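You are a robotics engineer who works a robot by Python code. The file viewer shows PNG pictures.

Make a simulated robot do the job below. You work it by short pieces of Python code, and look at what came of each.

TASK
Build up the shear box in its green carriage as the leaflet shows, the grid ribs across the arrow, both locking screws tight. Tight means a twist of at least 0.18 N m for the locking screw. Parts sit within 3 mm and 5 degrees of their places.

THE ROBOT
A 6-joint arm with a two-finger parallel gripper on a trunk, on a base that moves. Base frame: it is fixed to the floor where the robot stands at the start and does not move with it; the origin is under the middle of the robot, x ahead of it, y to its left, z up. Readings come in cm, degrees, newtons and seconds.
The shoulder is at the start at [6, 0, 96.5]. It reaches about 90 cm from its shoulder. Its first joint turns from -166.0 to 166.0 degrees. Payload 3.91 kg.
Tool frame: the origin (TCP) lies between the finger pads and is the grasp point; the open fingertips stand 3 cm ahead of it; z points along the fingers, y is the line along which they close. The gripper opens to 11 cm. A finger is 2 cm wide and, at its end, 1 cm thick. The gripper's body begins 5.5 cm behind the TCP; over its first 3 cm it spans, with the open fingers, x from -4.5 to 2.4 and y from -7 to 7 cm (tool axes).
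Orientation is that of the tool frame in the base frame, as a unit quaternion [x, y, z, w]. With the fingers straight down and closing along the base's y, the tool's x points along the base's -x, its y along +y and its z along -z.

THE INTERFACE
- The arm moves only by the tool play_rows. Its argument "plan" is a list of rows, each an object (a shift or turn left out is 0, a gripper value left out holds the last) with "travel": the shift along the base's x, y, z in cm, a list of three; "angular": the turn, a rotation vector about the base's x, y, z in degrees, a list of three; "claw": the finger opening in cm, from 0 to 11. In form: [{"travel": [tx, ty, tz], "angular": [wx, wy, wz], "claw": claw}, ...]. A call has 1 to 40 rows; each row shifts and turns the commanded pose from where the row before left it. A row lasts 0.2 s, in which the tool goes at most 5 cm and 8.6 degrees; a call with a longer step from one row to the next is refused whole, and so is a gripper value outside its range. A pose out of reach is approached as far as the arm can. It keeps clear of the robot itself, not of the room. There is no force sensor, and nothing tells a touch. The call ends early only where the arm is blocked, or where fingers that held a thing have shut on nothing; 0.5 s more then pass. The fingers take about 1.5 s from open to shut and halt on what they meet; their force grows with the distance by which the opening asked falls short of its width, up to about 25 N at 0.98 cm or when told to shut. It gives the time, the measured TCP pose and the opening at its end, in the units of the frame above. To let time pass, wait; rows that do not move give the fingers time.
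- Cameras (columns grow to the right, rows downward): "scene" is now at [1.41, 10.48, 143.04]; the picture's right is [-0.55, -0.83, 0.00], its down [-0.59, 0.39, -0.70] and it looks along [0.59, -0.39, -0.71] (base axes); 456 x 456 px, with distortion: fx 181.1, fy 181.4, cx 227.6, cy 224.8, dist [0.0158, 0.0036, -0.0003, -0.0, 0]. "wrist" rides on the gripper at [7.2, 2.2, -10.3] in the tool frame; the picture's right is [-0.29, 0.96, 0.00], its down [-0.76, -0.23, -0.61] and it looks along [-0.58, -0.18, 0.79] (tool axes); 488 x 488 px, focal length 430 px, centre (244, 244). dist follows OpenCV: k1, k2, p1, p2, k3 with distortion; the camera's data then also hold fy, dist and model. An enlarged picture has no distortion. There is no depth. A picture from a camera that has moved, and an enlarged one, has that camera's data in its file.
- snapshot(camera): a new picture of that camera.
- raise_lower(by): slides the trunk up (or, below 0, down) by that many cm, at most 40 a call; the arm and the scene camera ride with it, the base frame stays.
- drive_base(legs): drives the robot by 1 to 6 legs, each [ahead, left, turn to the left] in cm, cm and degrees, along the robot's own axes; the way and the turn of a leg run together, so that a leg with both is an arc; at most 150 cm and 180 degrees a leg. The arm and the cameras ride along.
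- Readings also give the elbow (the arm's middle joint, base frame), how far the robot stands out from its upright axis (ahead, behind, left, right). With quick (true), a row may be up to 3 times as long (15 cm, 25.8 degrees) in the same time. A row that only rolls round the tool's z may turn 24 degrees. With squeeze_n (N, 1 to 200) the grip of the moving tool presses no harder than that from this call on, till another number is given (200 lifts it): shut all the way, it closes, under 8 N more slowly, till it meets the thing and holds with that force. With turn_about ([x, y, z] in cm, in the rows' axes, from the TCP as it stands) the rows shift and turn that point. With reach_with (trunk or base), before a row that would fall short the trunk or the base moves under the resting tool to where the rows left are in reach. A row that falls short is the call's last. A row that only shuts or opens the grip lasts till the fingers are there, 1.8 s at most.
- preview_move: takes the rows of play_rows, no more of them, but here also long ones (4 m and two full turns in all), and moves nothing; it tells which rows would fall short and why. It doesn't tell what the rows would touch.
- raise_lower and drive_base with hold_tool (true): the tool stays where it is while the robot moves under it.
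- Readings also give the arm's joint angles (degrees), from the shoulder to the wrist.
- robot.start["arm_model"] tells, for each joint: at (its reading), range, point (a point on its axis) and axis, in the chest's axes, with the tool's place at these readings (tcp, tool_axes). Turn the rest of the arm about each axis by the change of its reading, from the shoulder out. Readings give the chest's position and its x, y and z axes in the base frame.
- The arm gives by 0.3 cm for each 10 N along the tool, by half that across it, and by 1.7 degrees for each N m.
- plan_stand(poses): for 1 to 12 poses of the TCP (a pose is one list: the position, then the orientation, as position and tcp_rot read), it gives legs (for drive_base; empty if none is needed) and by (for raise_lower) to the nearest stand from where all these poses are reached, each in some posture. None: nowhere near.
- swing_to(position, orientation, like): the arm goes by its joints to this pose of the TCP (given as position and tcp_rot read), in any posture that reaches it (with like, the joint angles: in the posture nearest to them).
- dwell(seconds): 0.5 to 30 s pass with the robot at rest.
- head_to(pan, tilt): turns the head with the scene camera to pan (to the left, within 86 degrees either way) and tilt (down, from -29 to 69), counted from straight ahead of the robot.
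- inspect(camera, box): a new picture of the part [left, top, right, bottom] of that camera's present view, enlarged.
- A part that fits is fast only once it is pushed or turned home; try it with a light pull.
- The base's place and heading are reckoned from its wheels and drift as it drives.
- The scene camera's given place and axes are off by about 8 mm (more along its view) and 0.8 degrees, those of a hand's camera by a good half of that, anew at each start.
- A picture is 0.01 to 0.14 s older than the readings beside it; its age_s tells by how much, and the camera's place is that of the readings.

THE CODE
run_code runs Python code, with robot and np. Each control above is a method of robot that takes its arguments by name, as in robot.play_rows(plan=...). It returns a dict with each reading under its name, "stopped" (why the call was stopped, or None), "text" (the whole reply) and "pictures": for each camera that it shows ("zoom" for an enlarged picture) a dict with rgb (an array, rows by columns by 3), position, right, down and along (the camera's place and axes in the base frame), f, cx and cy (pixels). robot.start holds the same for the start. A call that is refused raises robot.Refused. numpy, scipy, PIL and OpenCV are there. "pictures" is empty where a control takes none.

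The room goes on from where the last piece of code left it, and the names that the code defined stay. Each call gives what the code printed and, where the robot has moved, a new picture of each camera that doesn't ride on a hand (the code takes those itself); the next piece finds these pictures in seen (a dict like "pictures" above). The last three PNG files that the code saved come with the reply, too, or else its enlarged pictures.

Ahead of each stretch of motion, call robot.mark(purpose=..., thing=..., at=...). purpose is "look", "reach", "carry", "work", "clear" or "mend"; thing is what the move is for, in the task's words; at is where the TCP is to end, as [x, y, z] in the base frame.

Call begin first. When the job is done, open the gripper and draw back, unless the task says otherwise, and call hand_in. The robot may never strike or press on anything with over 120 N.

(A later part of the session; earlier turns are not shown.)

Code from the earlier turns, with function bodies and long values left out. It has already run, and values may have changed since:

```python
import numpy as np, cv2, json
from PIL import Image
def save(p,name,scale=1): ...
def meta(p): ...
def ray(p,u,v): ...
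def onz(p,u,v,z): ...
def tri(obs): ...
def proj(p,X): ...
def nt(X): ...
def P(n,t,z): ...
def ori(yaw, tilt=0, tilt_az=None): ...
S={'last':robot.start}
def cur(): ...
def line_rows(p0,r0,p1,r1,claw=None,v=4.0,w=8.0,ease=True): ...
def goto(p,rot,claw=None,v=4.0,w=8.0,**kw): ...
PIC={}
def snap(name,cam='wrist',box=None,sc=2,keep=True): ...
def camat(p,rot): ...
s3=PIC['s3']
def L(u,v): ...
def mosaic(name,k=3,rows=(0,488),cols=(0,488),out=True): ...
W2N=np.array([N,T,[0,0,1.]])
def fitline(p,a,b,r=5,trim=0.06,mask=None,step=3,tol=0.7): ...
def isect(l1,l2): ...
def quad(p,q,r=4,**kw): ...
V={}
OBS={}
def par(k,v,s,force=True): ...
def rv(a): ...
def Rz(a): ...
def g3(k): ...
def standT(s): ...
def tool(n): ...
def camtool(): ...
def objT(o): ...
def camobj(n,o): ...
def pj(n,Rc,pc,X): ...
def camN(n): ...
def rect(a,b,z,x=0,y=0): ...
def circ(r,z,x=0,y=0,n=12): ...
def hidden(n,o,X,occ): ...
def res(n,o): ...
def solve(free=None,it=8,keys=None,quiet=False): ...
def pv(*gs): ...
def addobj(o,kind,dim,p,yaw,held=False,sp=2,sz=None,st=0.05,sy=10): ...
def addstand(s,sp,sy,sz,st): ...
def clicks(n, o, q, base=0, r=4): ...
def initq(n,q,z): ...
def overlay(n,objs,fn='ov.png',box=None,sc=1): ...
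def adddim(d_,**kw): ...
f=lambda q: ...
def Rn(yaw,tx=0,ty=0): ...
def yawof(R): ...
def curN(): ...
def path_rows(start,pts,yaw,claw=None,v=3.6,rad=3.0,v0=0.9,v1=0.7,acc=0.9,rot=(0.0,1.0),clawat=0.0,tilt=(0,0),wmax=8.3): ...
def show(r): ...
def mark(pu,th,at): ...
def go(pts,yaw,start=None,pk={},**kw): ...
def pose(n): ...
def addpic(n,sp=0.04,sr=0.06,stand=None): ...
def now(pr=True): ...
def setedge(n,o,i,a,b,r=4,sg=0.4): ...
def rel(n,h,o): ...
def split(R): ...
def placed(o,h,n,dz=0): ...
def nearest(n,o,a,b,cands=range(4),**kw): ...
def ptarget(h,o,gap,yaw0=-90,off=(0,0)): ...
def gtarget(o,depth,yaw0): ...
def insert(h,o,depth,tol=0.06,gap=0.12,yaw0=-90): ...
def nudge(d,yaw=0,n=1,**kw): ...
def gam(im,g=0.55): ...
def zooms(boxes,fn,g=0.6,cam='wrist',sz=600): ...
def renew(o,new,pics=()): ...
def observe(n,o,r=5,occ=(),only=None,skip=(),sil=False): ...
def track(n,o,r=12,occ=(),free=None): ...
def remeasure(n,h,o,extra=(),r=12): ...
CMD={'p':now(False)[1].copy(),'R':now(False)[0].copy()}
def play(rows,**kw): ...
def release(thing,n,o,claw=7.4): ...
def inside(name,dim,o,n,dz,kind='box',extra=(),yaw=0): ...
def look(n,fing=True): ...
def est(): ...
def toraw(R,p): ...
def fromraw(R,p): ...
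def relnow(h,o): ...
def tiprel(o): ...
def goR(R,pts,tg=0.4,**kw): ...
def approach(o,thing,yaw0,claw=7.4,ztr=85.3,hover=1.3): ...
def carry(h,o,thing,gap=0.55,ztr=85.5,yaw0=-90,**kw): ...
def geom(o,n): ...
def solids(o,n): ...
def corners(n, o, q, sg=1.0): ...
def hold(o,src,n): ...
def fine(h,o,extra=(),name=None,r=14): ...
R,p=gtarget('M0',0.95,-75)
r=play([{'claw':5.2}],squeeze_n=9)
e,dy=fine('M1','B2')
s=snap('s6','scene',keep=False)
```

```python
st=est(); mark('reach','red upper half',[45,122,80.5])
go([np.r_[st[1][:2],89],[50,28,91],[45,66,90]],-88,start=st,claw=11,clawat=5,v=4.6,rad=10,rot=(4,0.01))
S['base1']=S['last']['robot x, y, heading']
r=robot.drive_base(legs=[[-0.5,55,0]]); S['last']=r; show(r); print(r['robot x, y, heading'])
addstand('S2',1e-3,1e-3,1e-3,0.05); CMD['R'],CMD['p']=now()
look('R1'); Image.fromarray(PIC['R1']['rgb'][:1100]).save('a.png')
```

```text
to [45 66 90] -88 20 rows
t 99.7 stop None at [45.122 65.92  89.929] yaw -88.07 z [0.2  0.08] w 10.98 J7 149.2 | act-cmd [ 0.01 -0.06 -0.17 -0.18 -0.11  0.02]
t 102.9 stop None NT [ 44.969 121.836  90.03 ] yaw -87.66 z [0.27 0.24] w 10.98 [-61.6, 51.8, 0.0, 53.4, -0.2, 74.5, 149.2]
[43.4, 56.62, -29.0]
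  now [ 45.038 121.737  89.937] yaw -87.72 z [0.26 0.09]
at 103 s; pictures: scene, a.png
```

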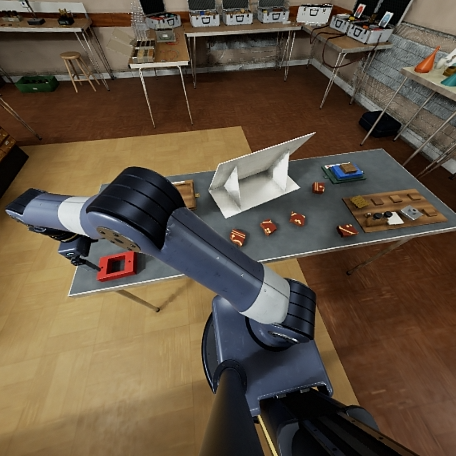

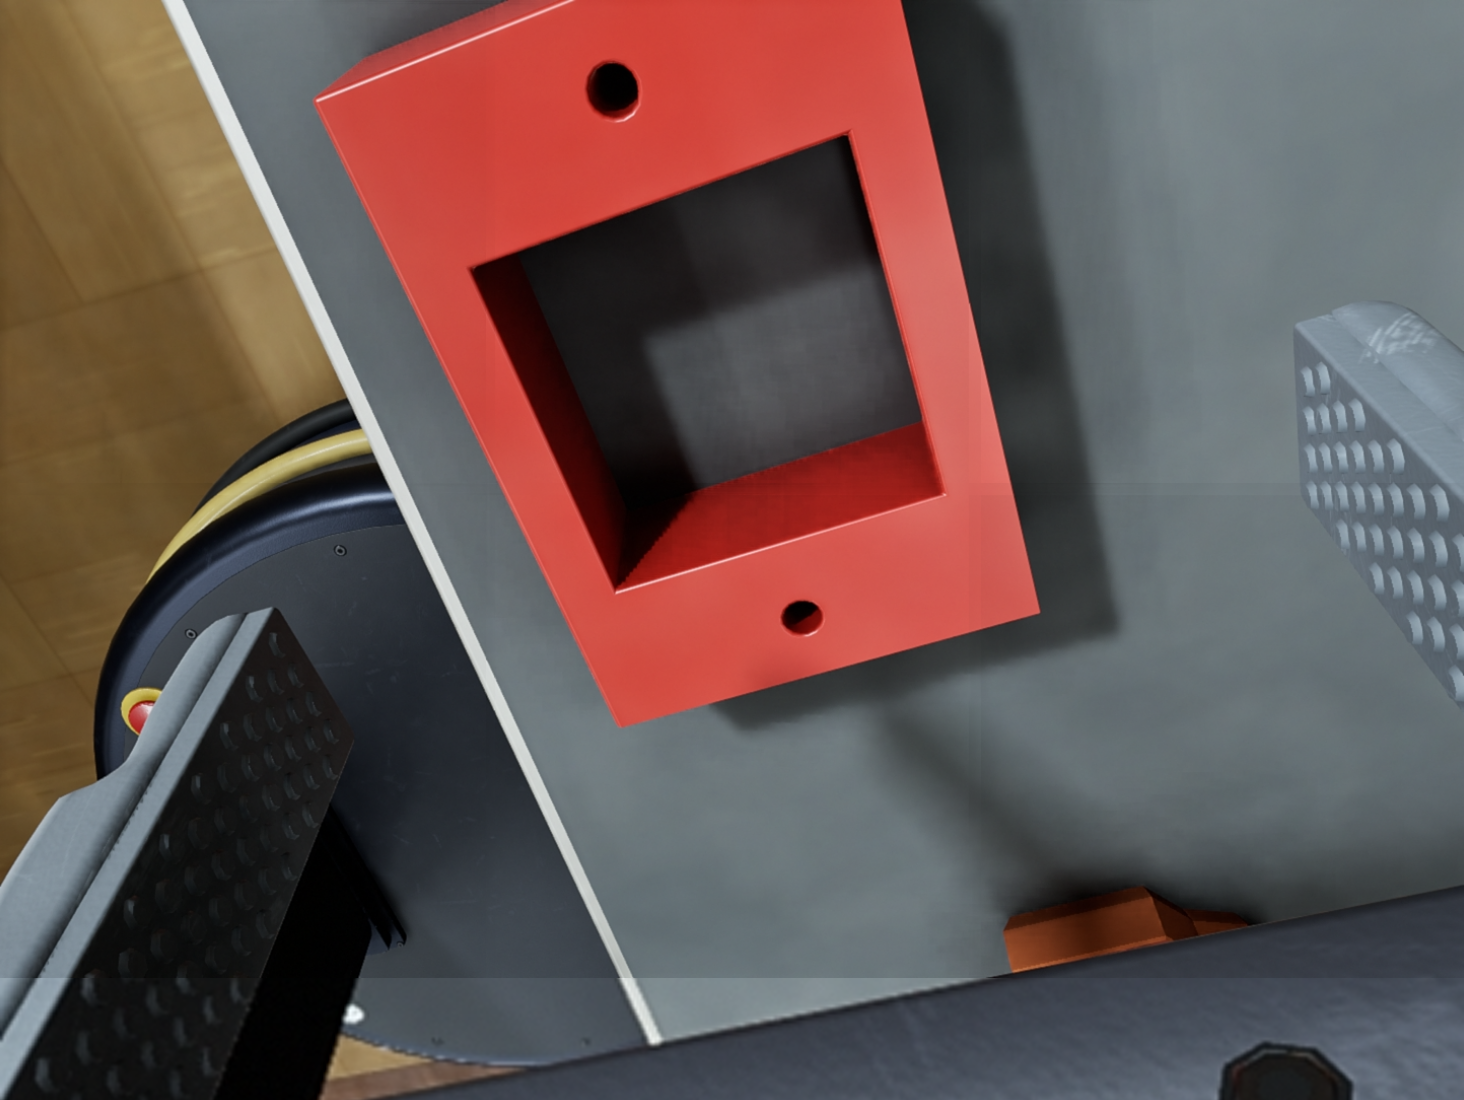

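```python
q=[(470,268),(616,594),(946,494),(850,131)]
c,y=initq('R1',q,78.8)
adddim('Rd',a=(V['Bd.a'],0.02),b=(V['Bd.b'],0.02),c=(V['Bd.c'],0.03),h=(3.15,0.2),d=(V['Bd.d'],0.02),q=(0.38,0.05)); addobj('R0','frame','Rd',c,y)
clicks('R1','R0',q,8); solve(['R0'],quiet=True); print(observe('R1','R0',6)); solve(['R0','Rd']); pv('R0','Rd','Bd')
R,p=gtarget('R0',1.6,-90); goR(R,[p+[0,0,4],p]); 
look('R2'); observe('R2','R0',14,only=range(12),sil=True); solve(['R2'],quiet=True); print(observe('R2','R0',5)); solve(['R0','Rd','R1','R2']); pv('R0','Rd','R2'); e=tiprel('R0')
assert np.abs(e[:2]).max()<0.35 and -2<e[2]<-1.2
r=play([{'claw':7.2}]); S['held']='Rh'; look('R3'); hold('Rh','R0','R2'); track('R3','Rh',14); pv('Rh'); overlay('R3',['Rh','F'],sc=0.8)
```

```text
sides [6.24, 6.22, 6.2, 6.17] [ 44.04 120.6   78.8 ] -86.3
[0, 1, 2, 3, 8, 9, 10, 11, 12, 15, 16, 17, 18, 19, 20, 21, 22, 23, 24, 25, 26, 27, 28, 29, 30, 31, 32, 33, 34, 35, 36, 37, 38, 39]
n 68 median 0.3 out 0
R0 p0=44.037(0.00) p1=120.619(0.01) p2=78.846(0.03) r0=-0.020(0.05) r1=-0.020(0.05) r2=-86.163(0.04)
Rd a=12.025(0.02) b=8.422(0.01) c=6.159(0.01) h=3.138(0.04) d=4.713(0.01) q=0.368(0.00)
Bd a=12.017(0.03) b=8.430(0.02) c=6.164(0.02) h=2.348(0.01) d=4.714(0.01) q=0.365(0.00)
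to [ 44.037 120.619  80.246] -86.16 6 rows
t 104.5 stop None at [ 44.002 120.674  80.253] yaw -86.60 z [ 0.24 -0.11] w 10.98 J7 148.3 | act-cmd [-0.04  0.05  0.01 -0.16 -0.09 -0.43]
[1, 2, 3, 8, 9, 10, 11, 12, 15, 16, 17, 18, 19, 20, 21, 22, 23, 24, 25, 26, 27, 28, 29, 30, 31, 32, 33, 35, 36, 38, 39]
n 146 median 0.41 out 2
R0 p0=44.003(0.06) p1=120.646(0.06) p2=78.838(0.06) r0=-0.020(0.05) r1=-0.061(0.05) r2=-86.211(0.06)
Rd a=12.015(0.02) b=8.425(0.01) c=6.175(0.01) h=3.143(0.02) d=4.721(0.01) q=0.368(0.00)
R2 p0=0.023(0.06) r0=0.041(0.06) p1=-0.033(0.06) r1=0.117(0.07) p2=-0.009(0.06) r2=0.034(0.06) w=10.948(0.00)
  tip-top [ 0.029 -0.008 -1.594] dyaw -0.35 z [ 0.12 -0.07]
t 105.2 stop None at [ 43.994 120.692  80.305] yaw -86.05 z [ 0.22 -0.2 ] w 8.38 J7 147.8 | act-cmd [-0.04  0.07  0.06 -0.25 -0.07  0.11]
R3 Rh [1, 1, 3, 3, 10] [1, 1, 2, 3, 3, 8, 9, 10, 11, 12, 15, 16, 17, 18, 19, 20, 21, 22, 23, 24, 25, 26, 27, 28, 29, 30, 31, 32, 33, 35, 36, 37, 38, 39] res 2.9
Rh p0=-0.030(0.00) p1=-0.019(0.00) p2=-1.409(0.00) r0=0.152(0.09) r1=0.136(0.04) r2=-0.167(0.02)
at 105 s; pictures: scene, ov.png
```

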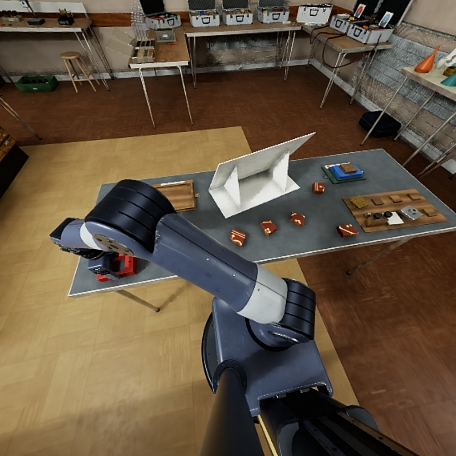

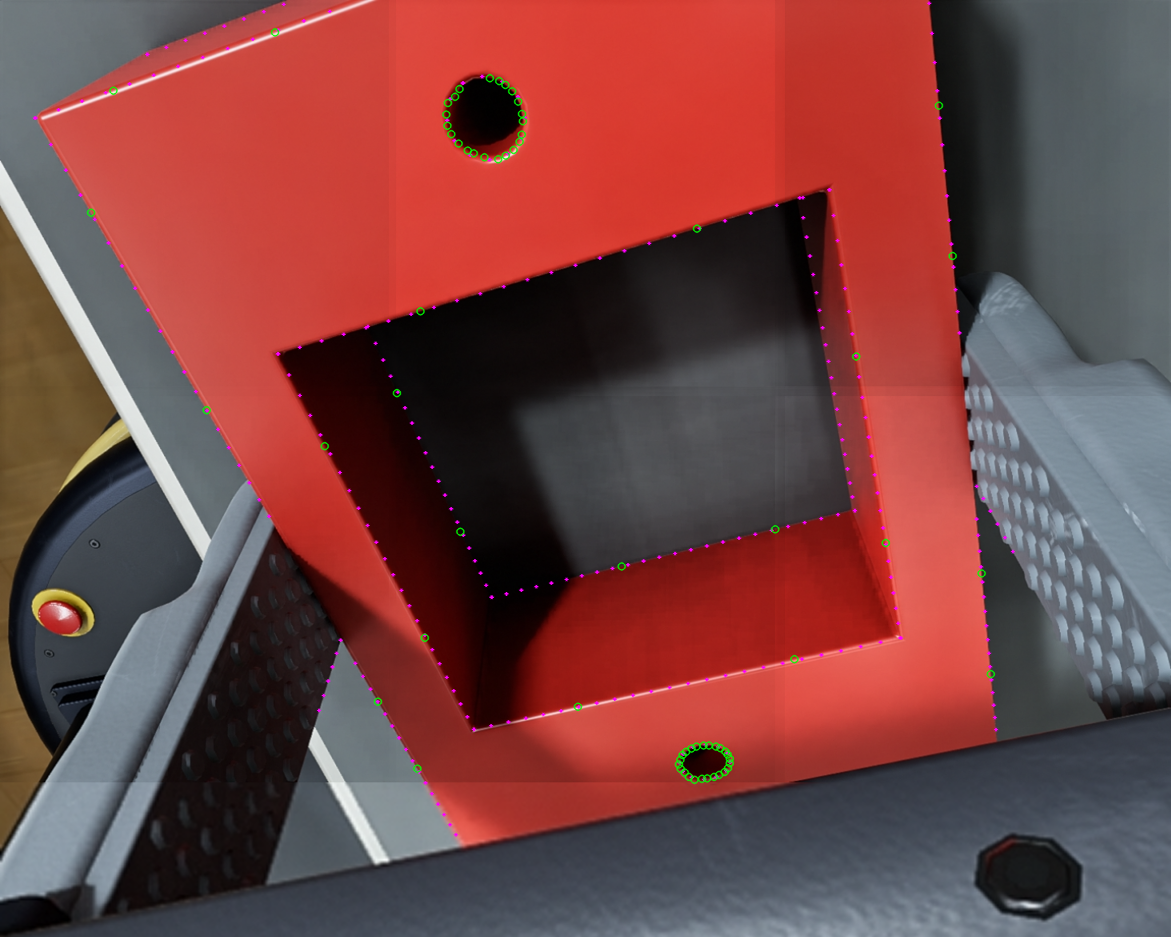

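```python
st=est(); mark('carry','red upper half',[75.65,10.65,83.9])
go([st[1]+[0,0,10.5]],yawof(st[0]),start=st,tilt=split(st[0])[1])
r=robot.drive_base(legs=[[0,-55,0]]); S['last']=r; show(r); print(r['robot x, y, heading'],S['base1'])
CMD['R'],CMD['p']=now()
s=snap('s7','scene',keep=False); c=proj(s,W2N.T@g3('C.p')); z=snap('z12','scene',[c[0]-24,c[1]-28,c[0]+24,c[1]+20],sc=1.5)
c=proj(s,P(52,12,77)); z=snap('z13','scene',[c[0]-38,c[1]-38,c[0]+38,c[1]+38],sc=2)
```

```text
to [ 43.994 120.692  90.805] -86.05 6 rows
t 106.8 stop None at [ 44.123 120.629  90.807] yaw -86.00 z [ 0.16 -0.12] w 8.38 J7 147.8 | act-cmd [ 0.09  0.01  0.06 -0.18 -0.01  0.16]
t 110.2 stop None NT [43.686 65.271 90.82 ] yaw -86.11 z [ 0.2  -0.11] w 8.38 [-61.9, 49.2, 0.0, 56.7, -0.2, 74.1, 147.8]
[16.46, 8.17, -29.2] [15.73, 7.51, -29.5]
  now [43.909 65.436 90.791] yaw -86.04 z [ 0.2  -0.16]
at 110 s; pictures: scene, z12.png, z13.png
```

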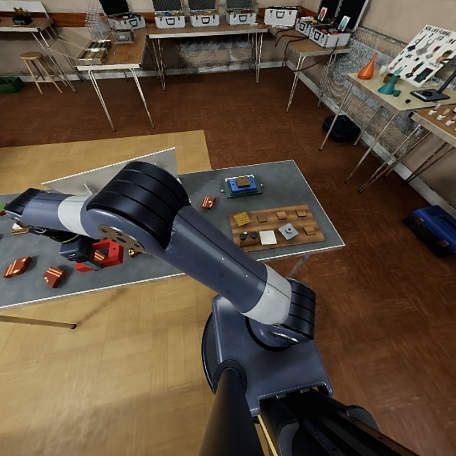

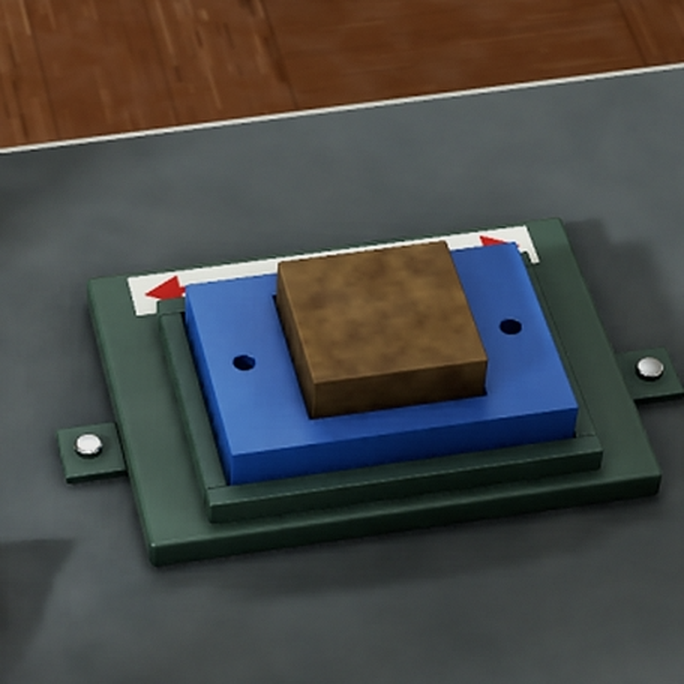

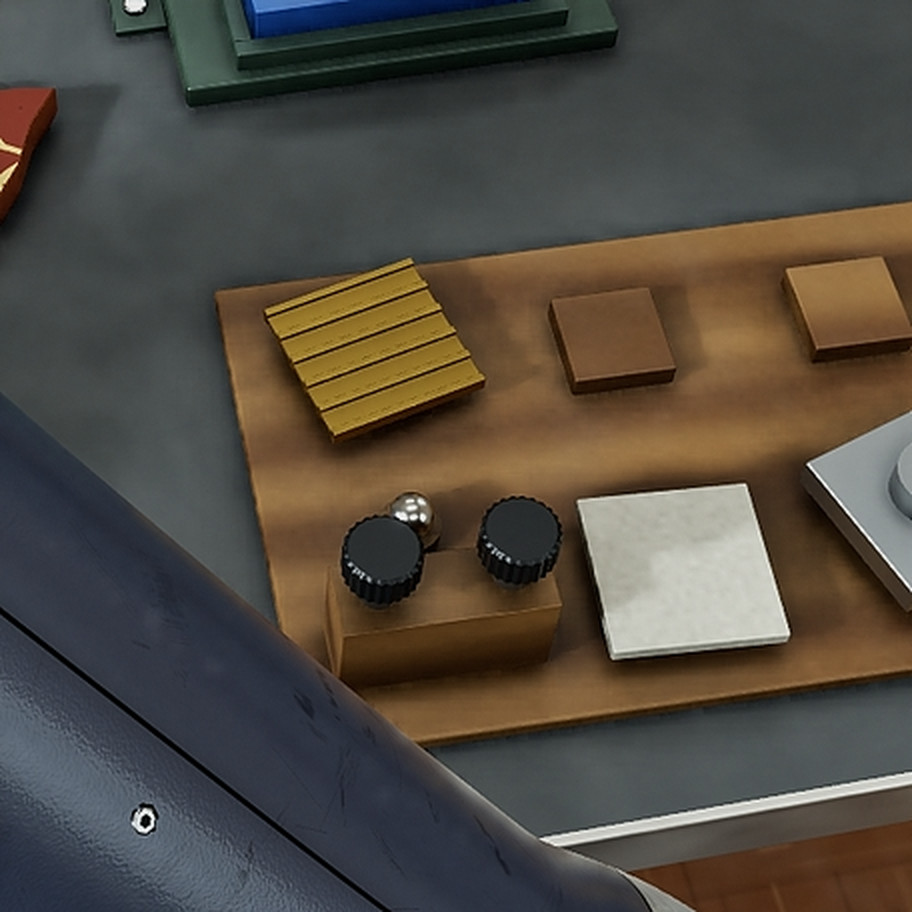

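```python
D=[]
for a,b,zz in [((84,457),(88,444),76.5),((146,562),(155,547),76.9),((124,289),(128,278),76.9),((522,237),(527,226),76.9)]:
    x0=nt(onz(PIC['z10'],a[0]/1.5,a[1]/1.5,zz));x1=nt(onz(PIC['z12'],b[0]/1.5,b[1]/1.5,zz));print(x0,x1,x0-x1);D.append(x0-x1)
D=np.mean(D,0); assert np.abs(D).max()<2
addstand('S3',0.4,0.5,0.1,0.07); par('S3.p0',D[0],0.4);par('S3.p1',D[1],0.4)
look('R4'); observe('R4','Rh',4,only=range(12),sil=True); print(res('R4','Rh')); del OBS[('R4','Rh')]
R,p=ptarget('Rh','M2',1.0); goR(R,[[49,28,91],np.r_[p[:2],90.5],p],v=3.8,rad=10,rot=(0,2))
look('R5'); overlay('R5',['Rh','M2','B2','C','F'])
```

```text
[76.639 19.847 76.5  ] [77.015 19.941 76.5  ] [-0.376 -0.095  0.   ]
[71.033 18.635 76.9  ] [71.428 18.542 76.9  ] [-0.395  0.092  0.   ]
[84.372 17.064 76.9  ] [84.732 17.159 76.9  ] [-0.36  -0.095  0.   ]
[84.425  1.957 76.9  ] [84.874  1.913 76.9  ] [-0.449  0.044  0.   ]
[ 0.346  0.055  0.008  0.119  0.795 -0.826 -0.493 -2.555 -4.926 -3.073]
to [76.09  10.675 86.527] -89.93 22 rows
t 115.5 stop None at [75.933 10.548 86.582] yaw -89.75 z [-0.05 -0.27] w 8.38 J7 85.7 | act-cmd [-0.16 -0.13  0.06 -0.12  0.11  0.19]
at 116 s; pictures: scene, ov.png
```

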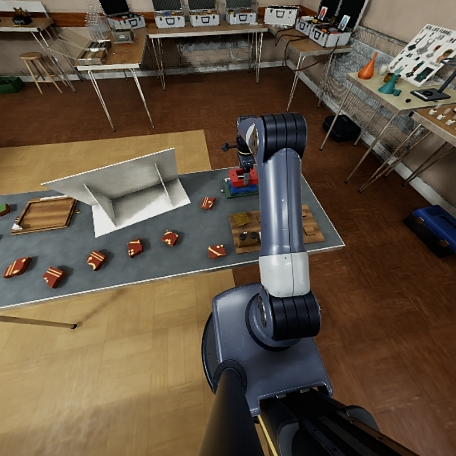

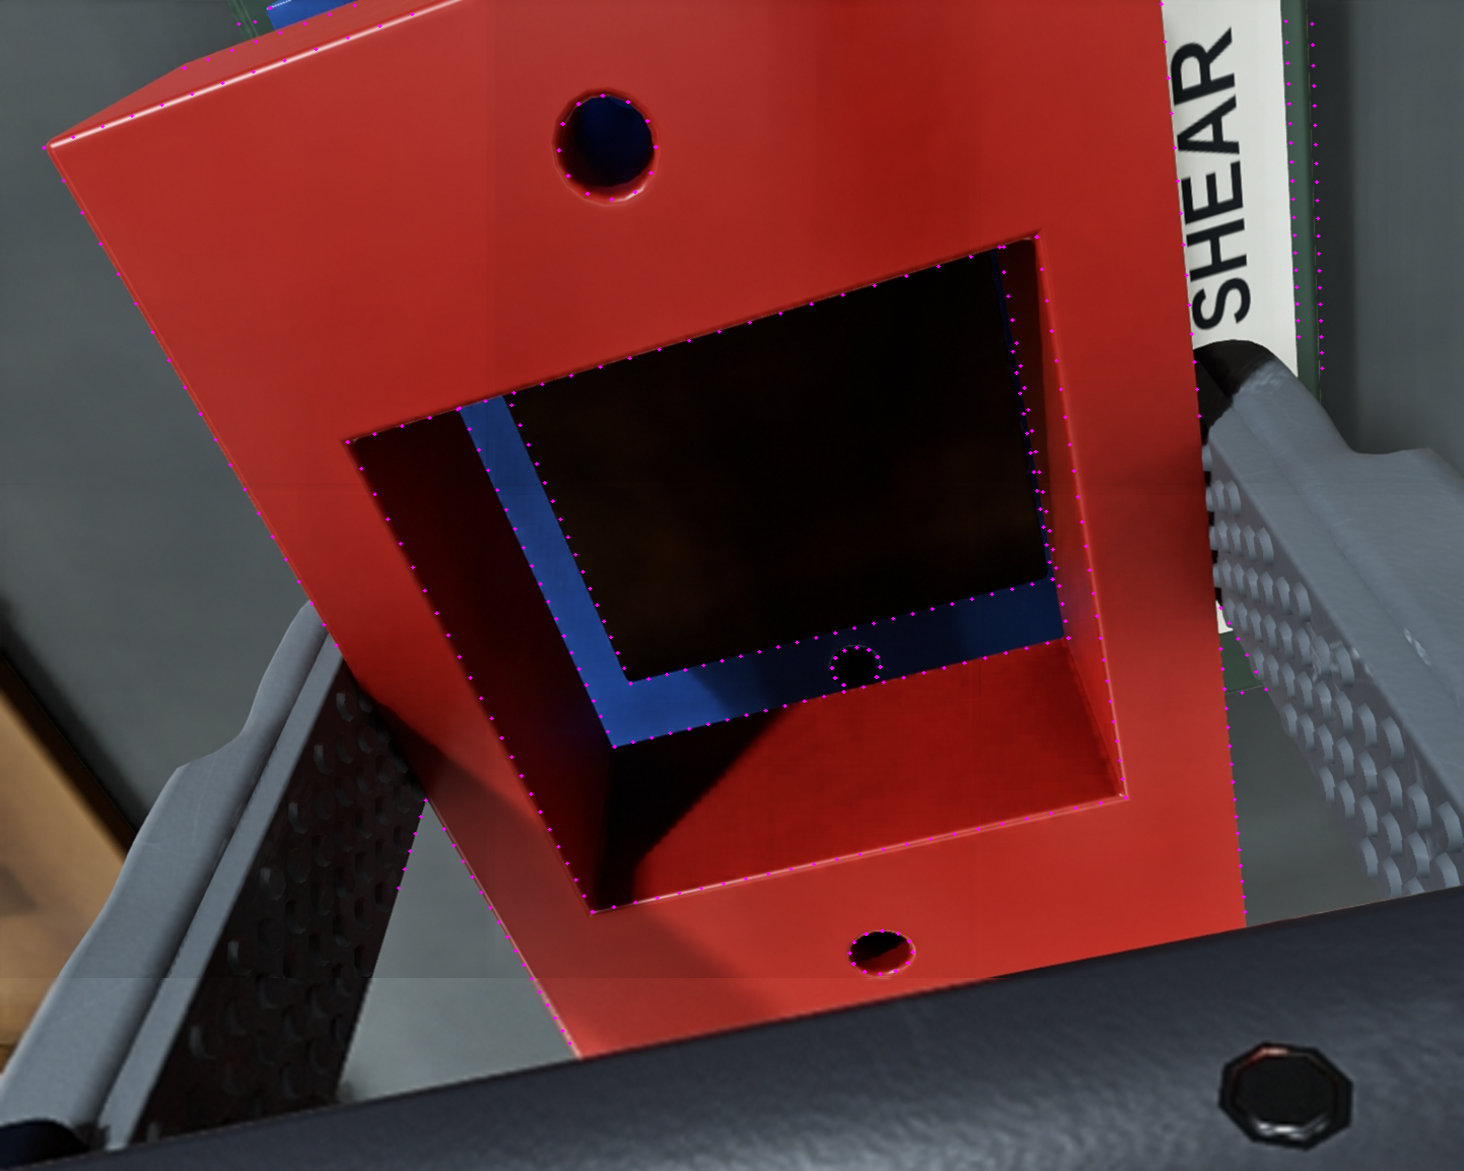

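```python
CE=[3,18,19,26,27]
for n,oc in [('A26',['B2','M2']),('A23',['B2']),('A19',['B2']),('A14',['B2']),('F8',['B2','M1'])]:
    print(n,observe(n,'C',7,occ=oc,only=CE),res(n,'C').round(1))
solve(); pv('C','Cd','B2','M2')
def redfit(n,r=8,withM=True):
    a=observe(n,'C',r,occ=['Rh','B2'],only=[18,19,26,27]); 
    if withM: b=observe(n,'M2',r,occ=['Rh'],only=[0,3])
    solve([n,'S3'],quiet=True)
    a=observe(n,'C',3,occ=['Rh','B2'],only=CE); b=observe(n,'M2',3,occ=['Rh'],only=[0,1,3]) if withM else None; c=observe(n,'B2',3,occ=['Rh','M2'],skip=range(4,16)); d=observe(n,'Rh',3)
    solve(); print(a,b,c); pv('S3',n,'Rh'); print(res(n,'C').round(1), res(n,'M2').round(1) if b else ''); relnow('Rh','M2'); return relnow('Rh','B2')
redfit('R5'); overlay('R5',['Rh','M2','B2','C','F'],box=(200,0,1400,800))
```

```text
A26 [3, 3, 18, 19, 26, 27] [-1.9 -2.4 -4.8 -5.8 -2.8 -3.6 15.5 18.   0.6  0.6 -1.8 -2.1]
A23 [3, 18, 19, 27] [-4.  -4.7 -2.9 -3.6 14.  17.6 -2.5 -2.8]
A19 [3, 18, 19, 27] [-3.6 -4.5 -2.3 -2.7 15.5 18.1 -1.1 -1.8]
A14 [3, 18, 19, 27] [-5.9 -6.6 -5.1 -6.1 10.9 12.3 -2.1 -2.2]
F8 [3, 18, 19, 27] [-5.3 -6.4 -2.8 -3.5 13.4 17.2 -2.1 -2.3]
n 2090 median 0.37 out 35
C p0=75.795(0.02) p1=10.623(0.03) p2=77.839(0.04) r0=-0.001(0.04) r1=0.071(0.04) r2=90.059(0.04)
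Cd a=12.254(0.02) b=8.708(0.02) w=0.765(0.01) h=0.936(0.02) A=17.872(0.03) B=13.301(0.02) y=-0.973(0.00) H=1.040(0.05) la=15.106(0.03) lb=2.028(0.27) ly=-6.355(0.13)
B2 p0=75.642(0.02) p1=10.674(0.03) p2=79.364(0.03) r0=-0.020(0.04) r1=0.021(0.04) r2=-89.968(0.03)
M2 p0=75.664(0.02) p1=10.703(0.03) p2=80.973(0.04) r0=-0.064(0.14) r1=0.046(0.20) r2=-90.097(0.08)
n 2192 median 0.38 out 37
[19, 27] [0, 1, 3] [17, 18, 19, 20, 21, 22, 23, 24, 25, 26, 27]
S3 p0=-0.358(0.08) r0=0.008(0.07) p1=0.017(0.08) r1=-0.021(0.06) p2=0.014(0.06) r2=-0.281(0.11)
R5 p0=0.001(0.08) r0=0.010(0.08) p1=0.001(0.08) r1=-0.027(0.06) p2=0.009(0.06) r2=-0.007(0.08) w=8.380(0.25)
Rh p0=-0.026(0.03) p1=-0.018(0.01) p2=-1.413(0.04) r0=0.118(0.07) r1=0.140(0.05) r2=-0.176(0.03)
[-0.7 -0.2  0.8  0.5] [ 0.2 -0.1 -0.  -0.3 -0.1 -0. ]
  rel [-0.1   -0.154  1.077] dyaw -0.11 tilt [-0.11  0.11]
  rel [-0.077 -0.123  2.69 ] dyaw -0.24 tilt [-0.11  0.11]
at 116 s; pictures: ov.png
```

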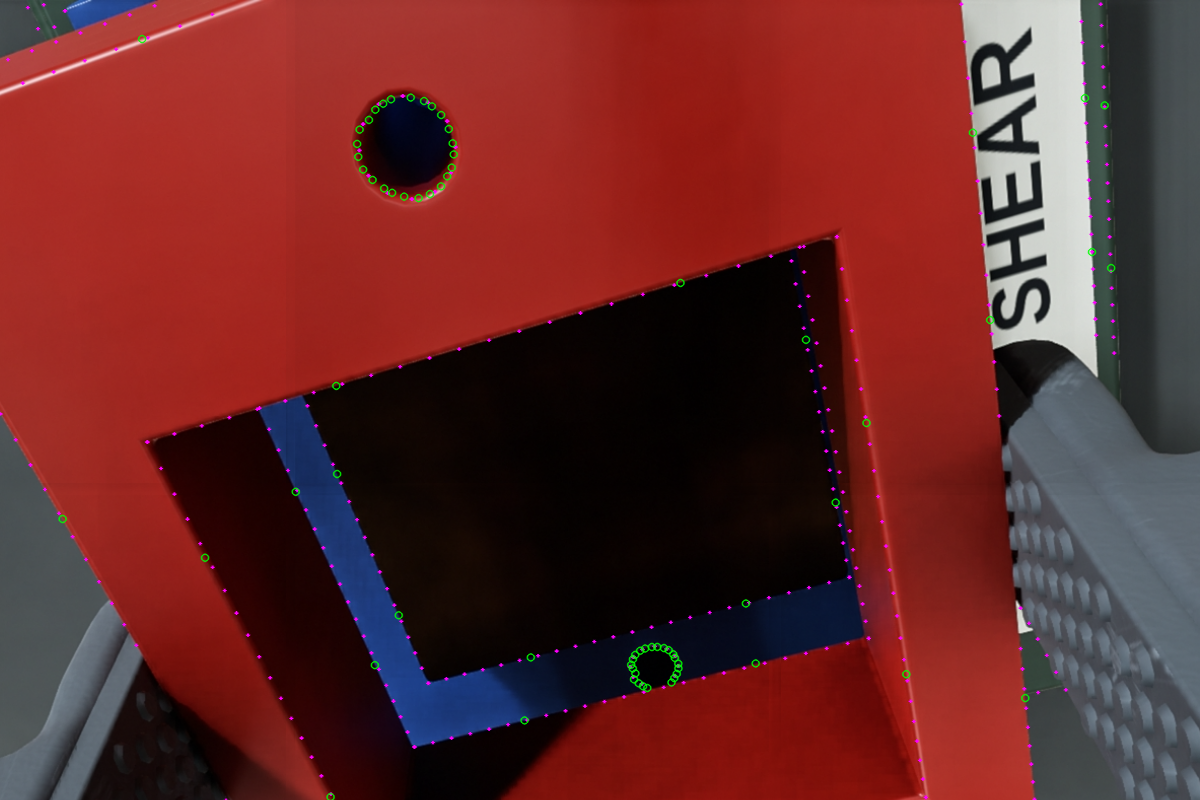

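```python
nudge([0.085,0.13,-0.85],0.1,n=2); look('R6'); redfit('R6',5); overlay('R6',['Rh','M2','B2','C','F'],box=(100,0,1464,850),sc=0.9)
```

```text
t 116.4 stop None at [75.917 10.628 85.74 ] yaw -89.85 z [-0.1  -0.24] w 8.38 J7 85.8 | act-cmd [-0.26 -0.18  0.06 -0.09  0.17 -0.02]
n 2272 median 0.38 out 40
[19, 27] [0, 3] [2]
S3 p0=-0.335(0.06) r0=0.005(0.07) p1=0.026(0.06) r1=-0.023(0.06) p2=0.010(0.05) r2=-0.247(0.08)
R6 p0=0.023(0.06) r0=-0.003(0.08) p1=0.012(0.06) r1=-0.005(0.07) p2=-0.007(0.05) r2=0.020(0.07) w=8.380(0.25)
Rh p0=-0.028(0.03) p1=-0.019(0.01) p2=-1.412(0.04) r0=0.124(0.06) r1=0.143(0.05) r2=-0.177(0.03)
[-0.1 -0.2  0.5 -0.2] [-0.   0.   0.1 -0.1]
  rel [-0.078 -0.048  0.219] dyaw -0.16 tilt [-0.05  0.1 ]
  rel [-0.054 -0.017  1.831] dyaw -0.29 tilt [-0.05  0.1 ]
at 116 s; pictures: scene, ov.png
```

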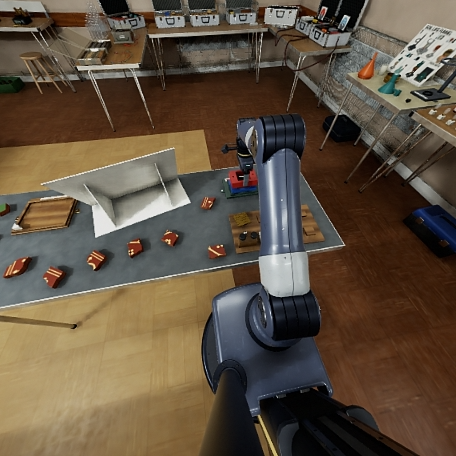

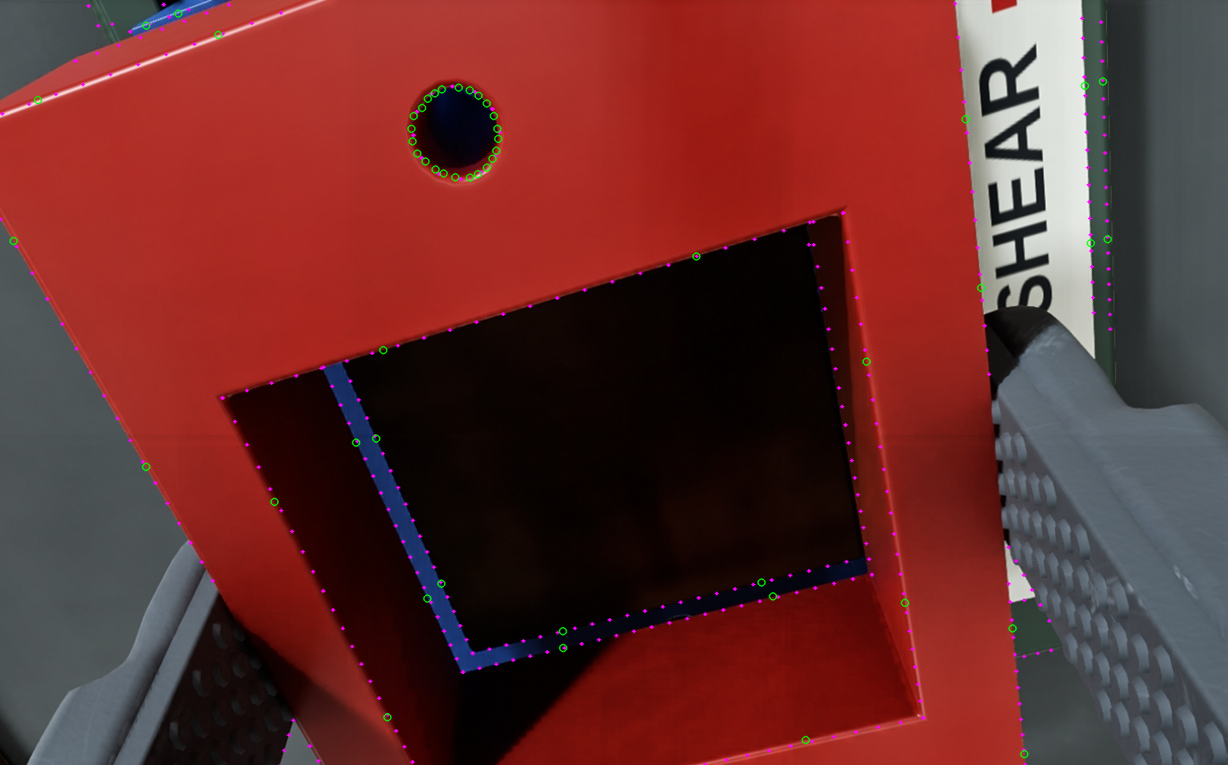

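```python
def rowsN(L,**kw): return play([{'travel':[float(x) for x in W2N.T@np.array(d[:3],float)],'angular':[0,0,float(d[3]) if len(d)>3 else 0]} for d in L],**kw)
z0_=now()[1][2]
rowsN([[0.07,0.03,-0.05,0.12],[0,0,-0.25],[0,0,-0.35]])
dz=now()[1][2]-z0_; print(dz)
if dz<-0.45: rowsN([[0,0,-0.45],[0,0,-0.45]])
look('R7'); redfit('R7',6,withM=False); overlay('R7',['Rh','M2','B2','C','F'],box=(0,0,1464,850),sc=0.9)
```

```text
now [75.917 10.628 85.74 ] yaw -89.85 z [-0.1  -0.24]
t 117.3 stop None at [76.141 10.649 85.062] yaw -89.89 z [-0.07 -0.19] w 8.38 J7 85.8 | act-cmd [-0.1  -0.19  0.04 -0.04  0.14 -0.17]
  now [76.141 10.649 85.062] yaw -89.89 z [-0.07 -0.19]
-0.6782514899817471
t 118.0 stop None at [75.925 10.626 84.121] yaw -89.93 z [-0.08 -0.25] w 8.38 J7 85.9 | act-cmd [-0.32 -0.21 -0.01 -0.1   0.14 -0.22]
n 2340 median 0.38 out 43
[26] None []
S3 p0=-0.335(0.06) r0=0.008(0.07) p1=0.041(0.06) r1=-0.022(0.06) p2=0.001(0.05) r2=-0.244(0.08)
R7 p0=-0.000(0.08) r0=0.007(0.08) p1=0.030(0.06) r1=0.003(0.08) p2=-0.026(0.07) r2=0.003(0.08) w=8.380(0.25)
Rh p0=-0.028(0.03) p1=-0.019(0.01) p2=-1.412(0.04) r0=0.139(0.06) r1=0.148(0.05) r2=-0.176(0.03)
[-0.1 -0. ] 
  rel [-0.09  -0.017 -1.429] dyaw -0.25 tilt [-0.08  0.09]
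  rel [-0.067  0.014  0.184] dyaw -0.38 tilt [-0.08  0.09]
at 118 s; pictures: scene, ov.png
```

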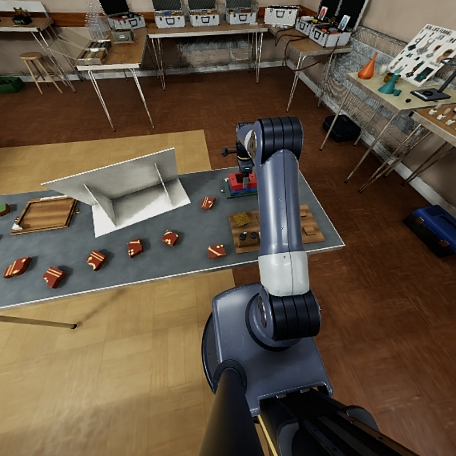

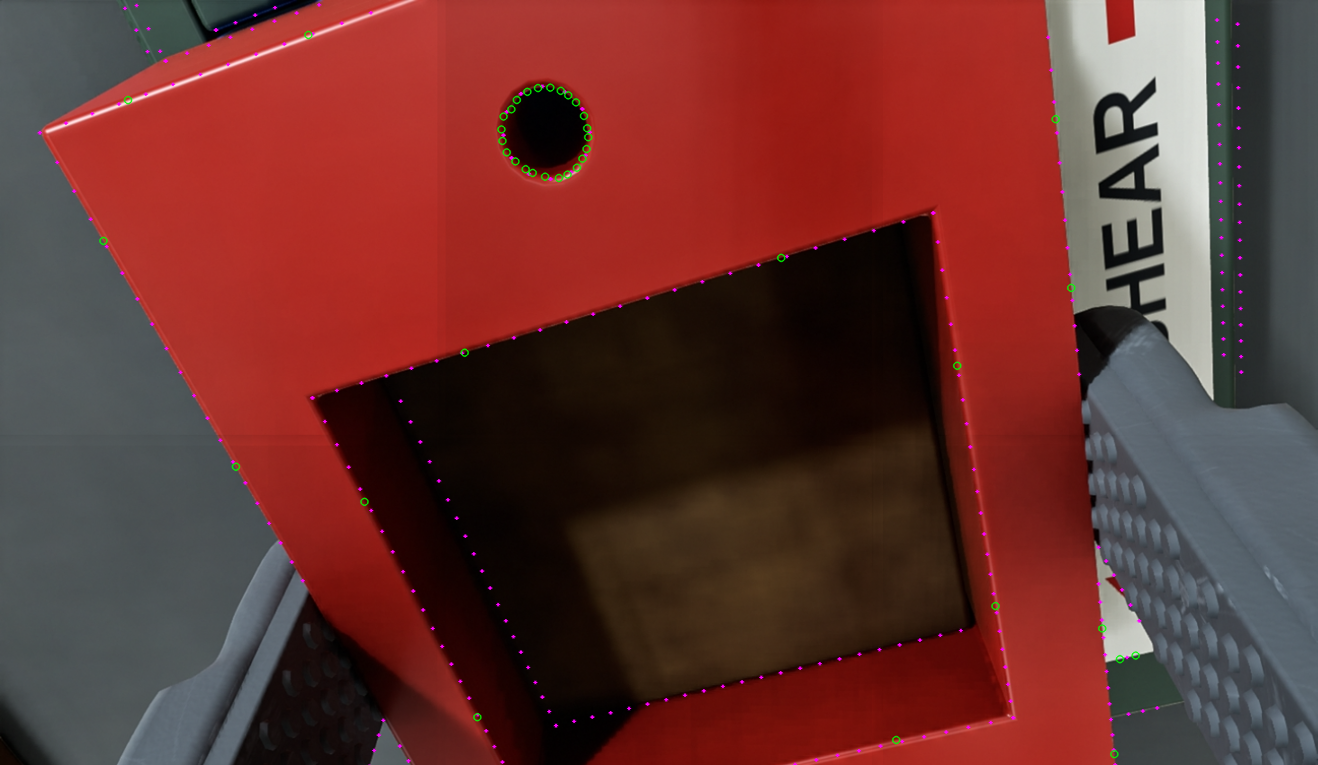

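```python
observe('R7','C',18,occ=['Rh','B2'],only=[26,27]); solve(['R7'],quiet=True); redfit('R7',4,withM=False)
overlay('R7',['Rh','M2','B2','C','F'],box=(0,0,1464,850),sc=0.7); zooms([[50,0,110,60]],'a.png',g=0.45,sz=700)
c=proj(PIC['s7'],W2N.T@g3('C.p')); z=snap('z14','scene',[c[0]-24,c[1]-30,c[0]+24,c[1]+18],sc=1.5)
```

```text
n 2344 median 0.38 out 43
[19, 26, 27] None []
S3 p0=-0.290(0.05) r0=0.009(0.07) p1=0.046(0.06) r1=-0.024(0.06) p2=0.006(0.05) r2=-0.238(0.07)
R7 p0=0.091(0.05) r0=0.008(0.08) p1=0.041(0.06) r1=-0.010(0.08) p2=-0.012(0.07) r2=0.009(0.07) w=8.380(0.25)
Rh p0=-0.028(0.03) p1=-0.019(0.01) p2=-1.412(0.04) r0=0.140(0.06) r1=0.148(0.05) r2=-0.176(0.03)
[-0.8  0.2 -0.1 -0.1  1.1 -0.4] 
  rel [ 0.048 -0.    -1.41 ] dyaw -0.24 tilt [-0.1   0.09]
  rel [0.072 0.031 0.203] dyaw -0.37 tilt [-0.1   0.09]
at 118 s; pictures: ov.png, a.png, z14.png
```

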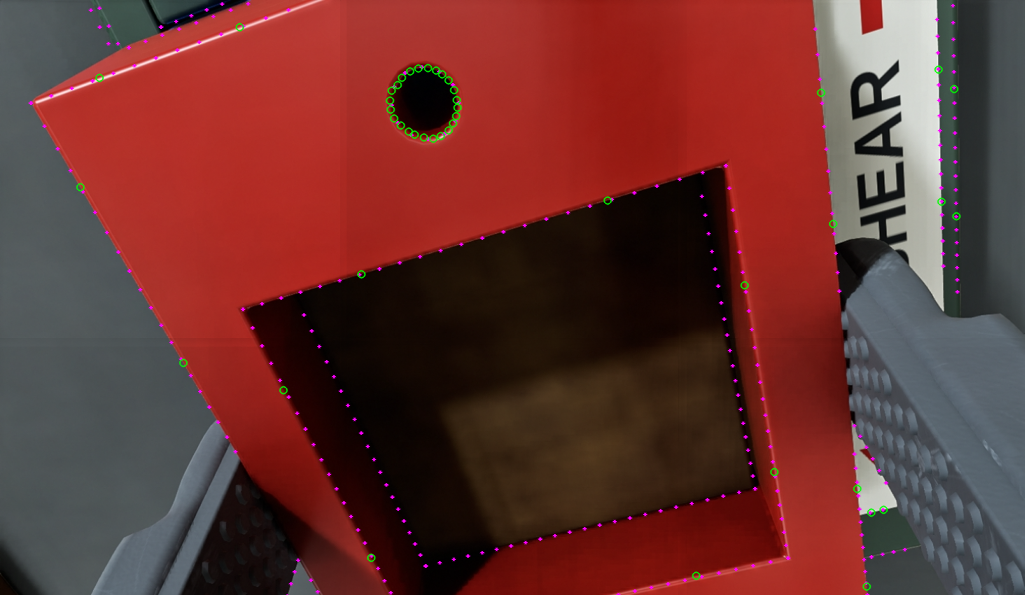

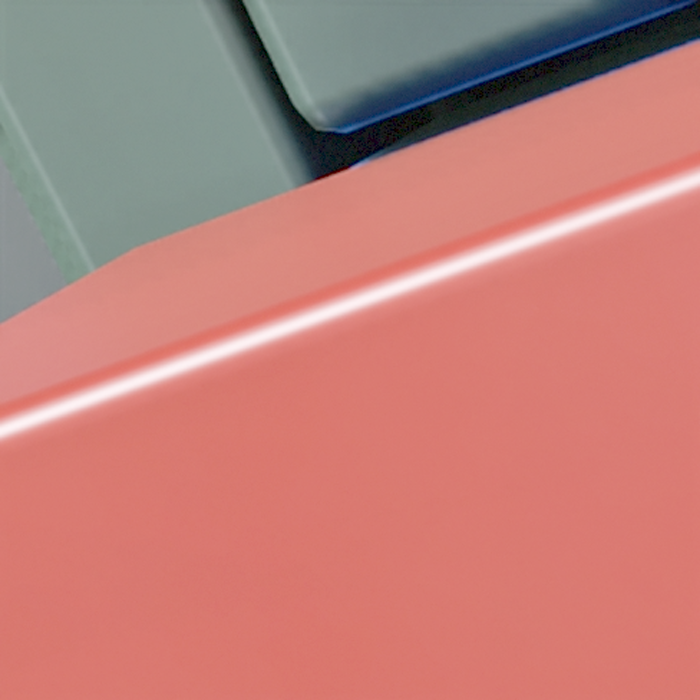

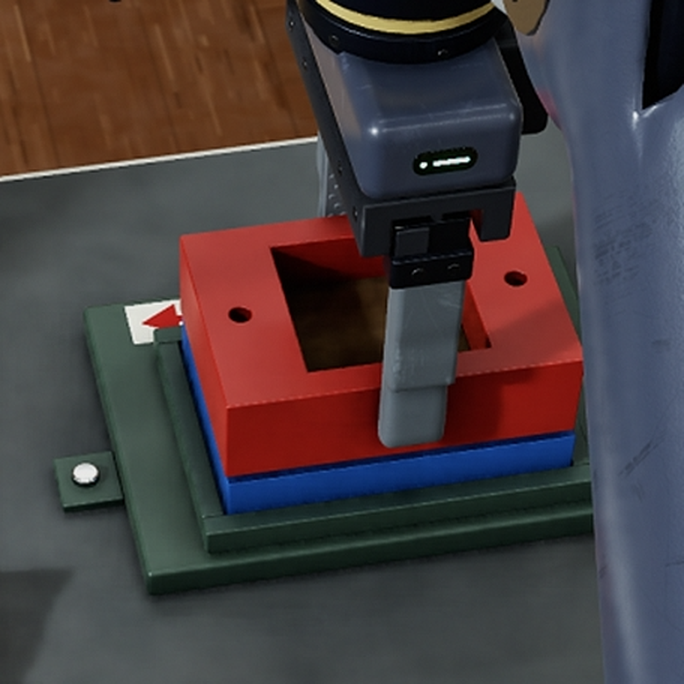

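```python
rowsN([[-0.055,-0.025,-0.03,0.12],[0,0,-0.06],[0,0,-0.12]])
look('R8'); observe('R8','C',18,occ=['Rh','B2'],only=[26,27]); solve(['R8'],quiet=True); redfit('R8',4,withM=False)
zooms([[50,0,110,60],[178,26,226,74]],'a.png',g=0.4,sz=550)
c=proj(PIC['s7'],W2N.T@g3('C.p')); zooms([[c[0]-18,c[1]-20,c[0]+18,c[1]+16]],'b.png',cam='scene',g=0.8,sz=900)
```

```text
t 119.0 stop None at [75.903 10.703 83.877] yaw -89.81 z [-0.04 -0.23] w 8.38 J7 85.8 | act-cmd [-0.29 -0.11 -0.04 -0.08  0.1  -0.22]
n 2414 median 0.38 out 45
[19, 26, 27] None []
S3 p0=-0.280(0.05) r0=0.004(0.06) p1=0.021(0.05) r1=-0.027(0.06) p2=0.024(0.05) r2=-0.244(0.07)
R8 p0=0.028(0.04) r0=-0.017(0.08) p1=-0.074(0.06) r1=-0.010(0.08) p2=0.070(0.06) r2=-0.008(0.07) w=8.380(0.25)
Rh p0=-0.028(0.03) p1=-0.019(0.01) p2=-1.410(0.04) r0=0.153(0.05) r1=0.157(0.05) r2=-0.172(0.02)
[-0.3  0.1  0.1  0.1  0.4 -0.1] 
  rel [-0.024 -0.062 -1.551] dyaw -0.14 tilt [-0.15  0.09]
  rel [-0.    -0.031  0.062] dyaw -0.27 tilt [-0.15  0.09]
at 119 s; pictures: scene, a.png, b.png
```

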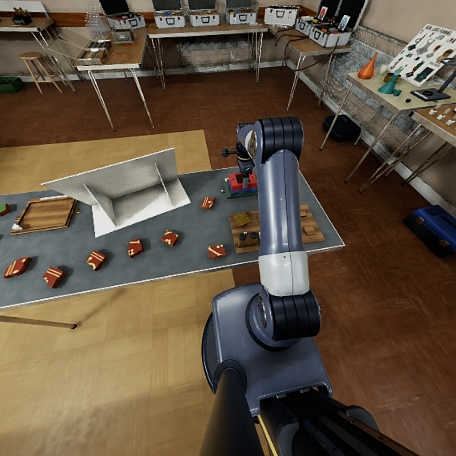

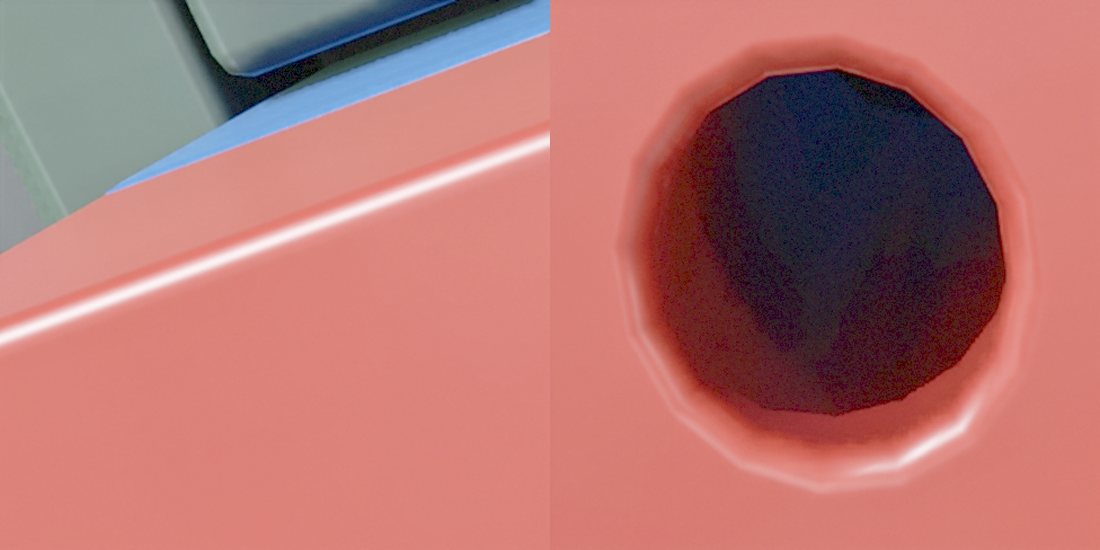

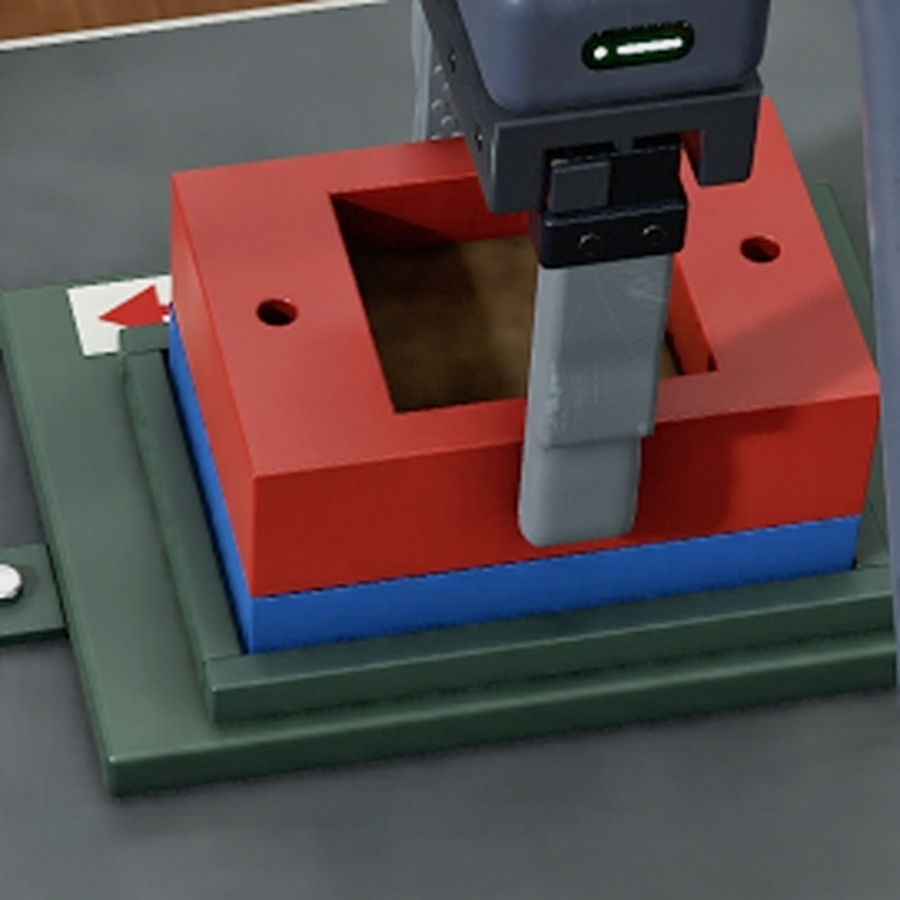

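```python
mark('clear','red upper half',est()[1]+[0,0,5]); play([{'claw':9.8}]); S['held']=None; look('R9')
placed('R','Rh','R8'); observe('R9','C',14,occ=['R','B2'],only=[26,27]); solve(['R9'],quiet=True); observe('R9','C',4,occ=['R','B2'],only=CE); track('R9','R',12); OBS[('R9','R')]=[x for x in OBS[('R9','R')] if x[0] not in(4,5,6,7,12,13,14,15)]
solve(); pv('R','B2','S3','he')
def ellipse_pts(p,c,r0,r1,n=180,thr=None):
    g=p['rgb'].astype(np.float32); a=np.linspace(0,2*np.pi,n,endpoint=False); return a
z9=PIC['z9'];z13=PIC['z13']
for zz in (82,82.5,83,83.5):
    print(zz,'A2',onz(camN('A2'),152,117,zz),'A1 L',onz(camN('A1'),413,-25,zz),'A1 R',onz(camN('A1'),212,30,zz),'dia',np.linalg.norm(onz(camN('A2'),40,92,zz)-onz(camN('A2'),264,150,zz)))
Image.fromarray(gam(PIC['A2']['rgb'][0:420,0:460],0.7)).resize((1150,1050),Image.LANCZOS).save('a.png')
c=proj(PIC['s7'],P(45,15,80)); zooms([[c[0]-15,c[1]-15,c[0]+15,c[1]+15]],'b.png',cam='scene',g=0.7,sz=800)
```

```text
t 119.6 stop None at [76.052 10.691 83.876] yaw -89.93 z [ 0.01 -0.16] w 9.76 J7 85.9 | act-cmd [-0.14 -0.12 -0.04 -0.01  0.05 -0.33]
R9 R [1, 3, 10] [1, 2, 3, 8, 9, 10, 11, 16, 17, 18, 19, 20, 21, 22, 23, 24, 25, 26, 27, 28, 29, 30, 31, 32, 33, 34, 35, 36, 37, 38, 39] res 2.0
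n 2490 median 0.38 out 42
R p0=75.633(0.03) p1=10.700(0.06) p2=82.604(0.07) r0=-0.009(0.05) r1=-0.023(0.05) r2=-90.292(0.10)
B2 p0=75.641(0.02) p1=10.678(0.03) p2=79.362(0.03) r0=-0.020(0.03) r1=0.024(0.04) r2=-89.964(0.03)
S3 p0=-0.307(0.04) r0=-0.006(0.06) p1=0.031(0.05) r1=-0.010(0.05) p2=0.049(0.05) r2=-0.224(0.07)
he p0=-0.412(0.03) r0=0.481(0.02) p1=-0.434(0.01) r1=0.350(0.04) p2=0.943(0.03) r2=0.324(0.02) f=1.000(0.00)
82 A2 [44.33 17.27 82.  ] A1 L [44.46  17.715 82.   ] A1 R [44.115 13.087 82.   ] dia 2.7271886873852127
82.5 A2 [44.295 17.498 82.5  ] A1 L [44.437 17.835 82.5  ] A1 R [44.097 13.28  82.5  ] dia 2.64970619838106
83 A2 [44.259 17.727 83.   ] A1 L [44.413 17.955 83.   ] A1 R [44.079 13.473 83.   ] dia 2.5722237093769147
83.5 A2 [44.223 17.956 83.5  ] A1 L [44.39  18.075 83.5  ] A1 R [44.062 13.667 83.5  ] dia 2.4947412203727617
at 120 s; pictures: scene, a.png, b.png
```

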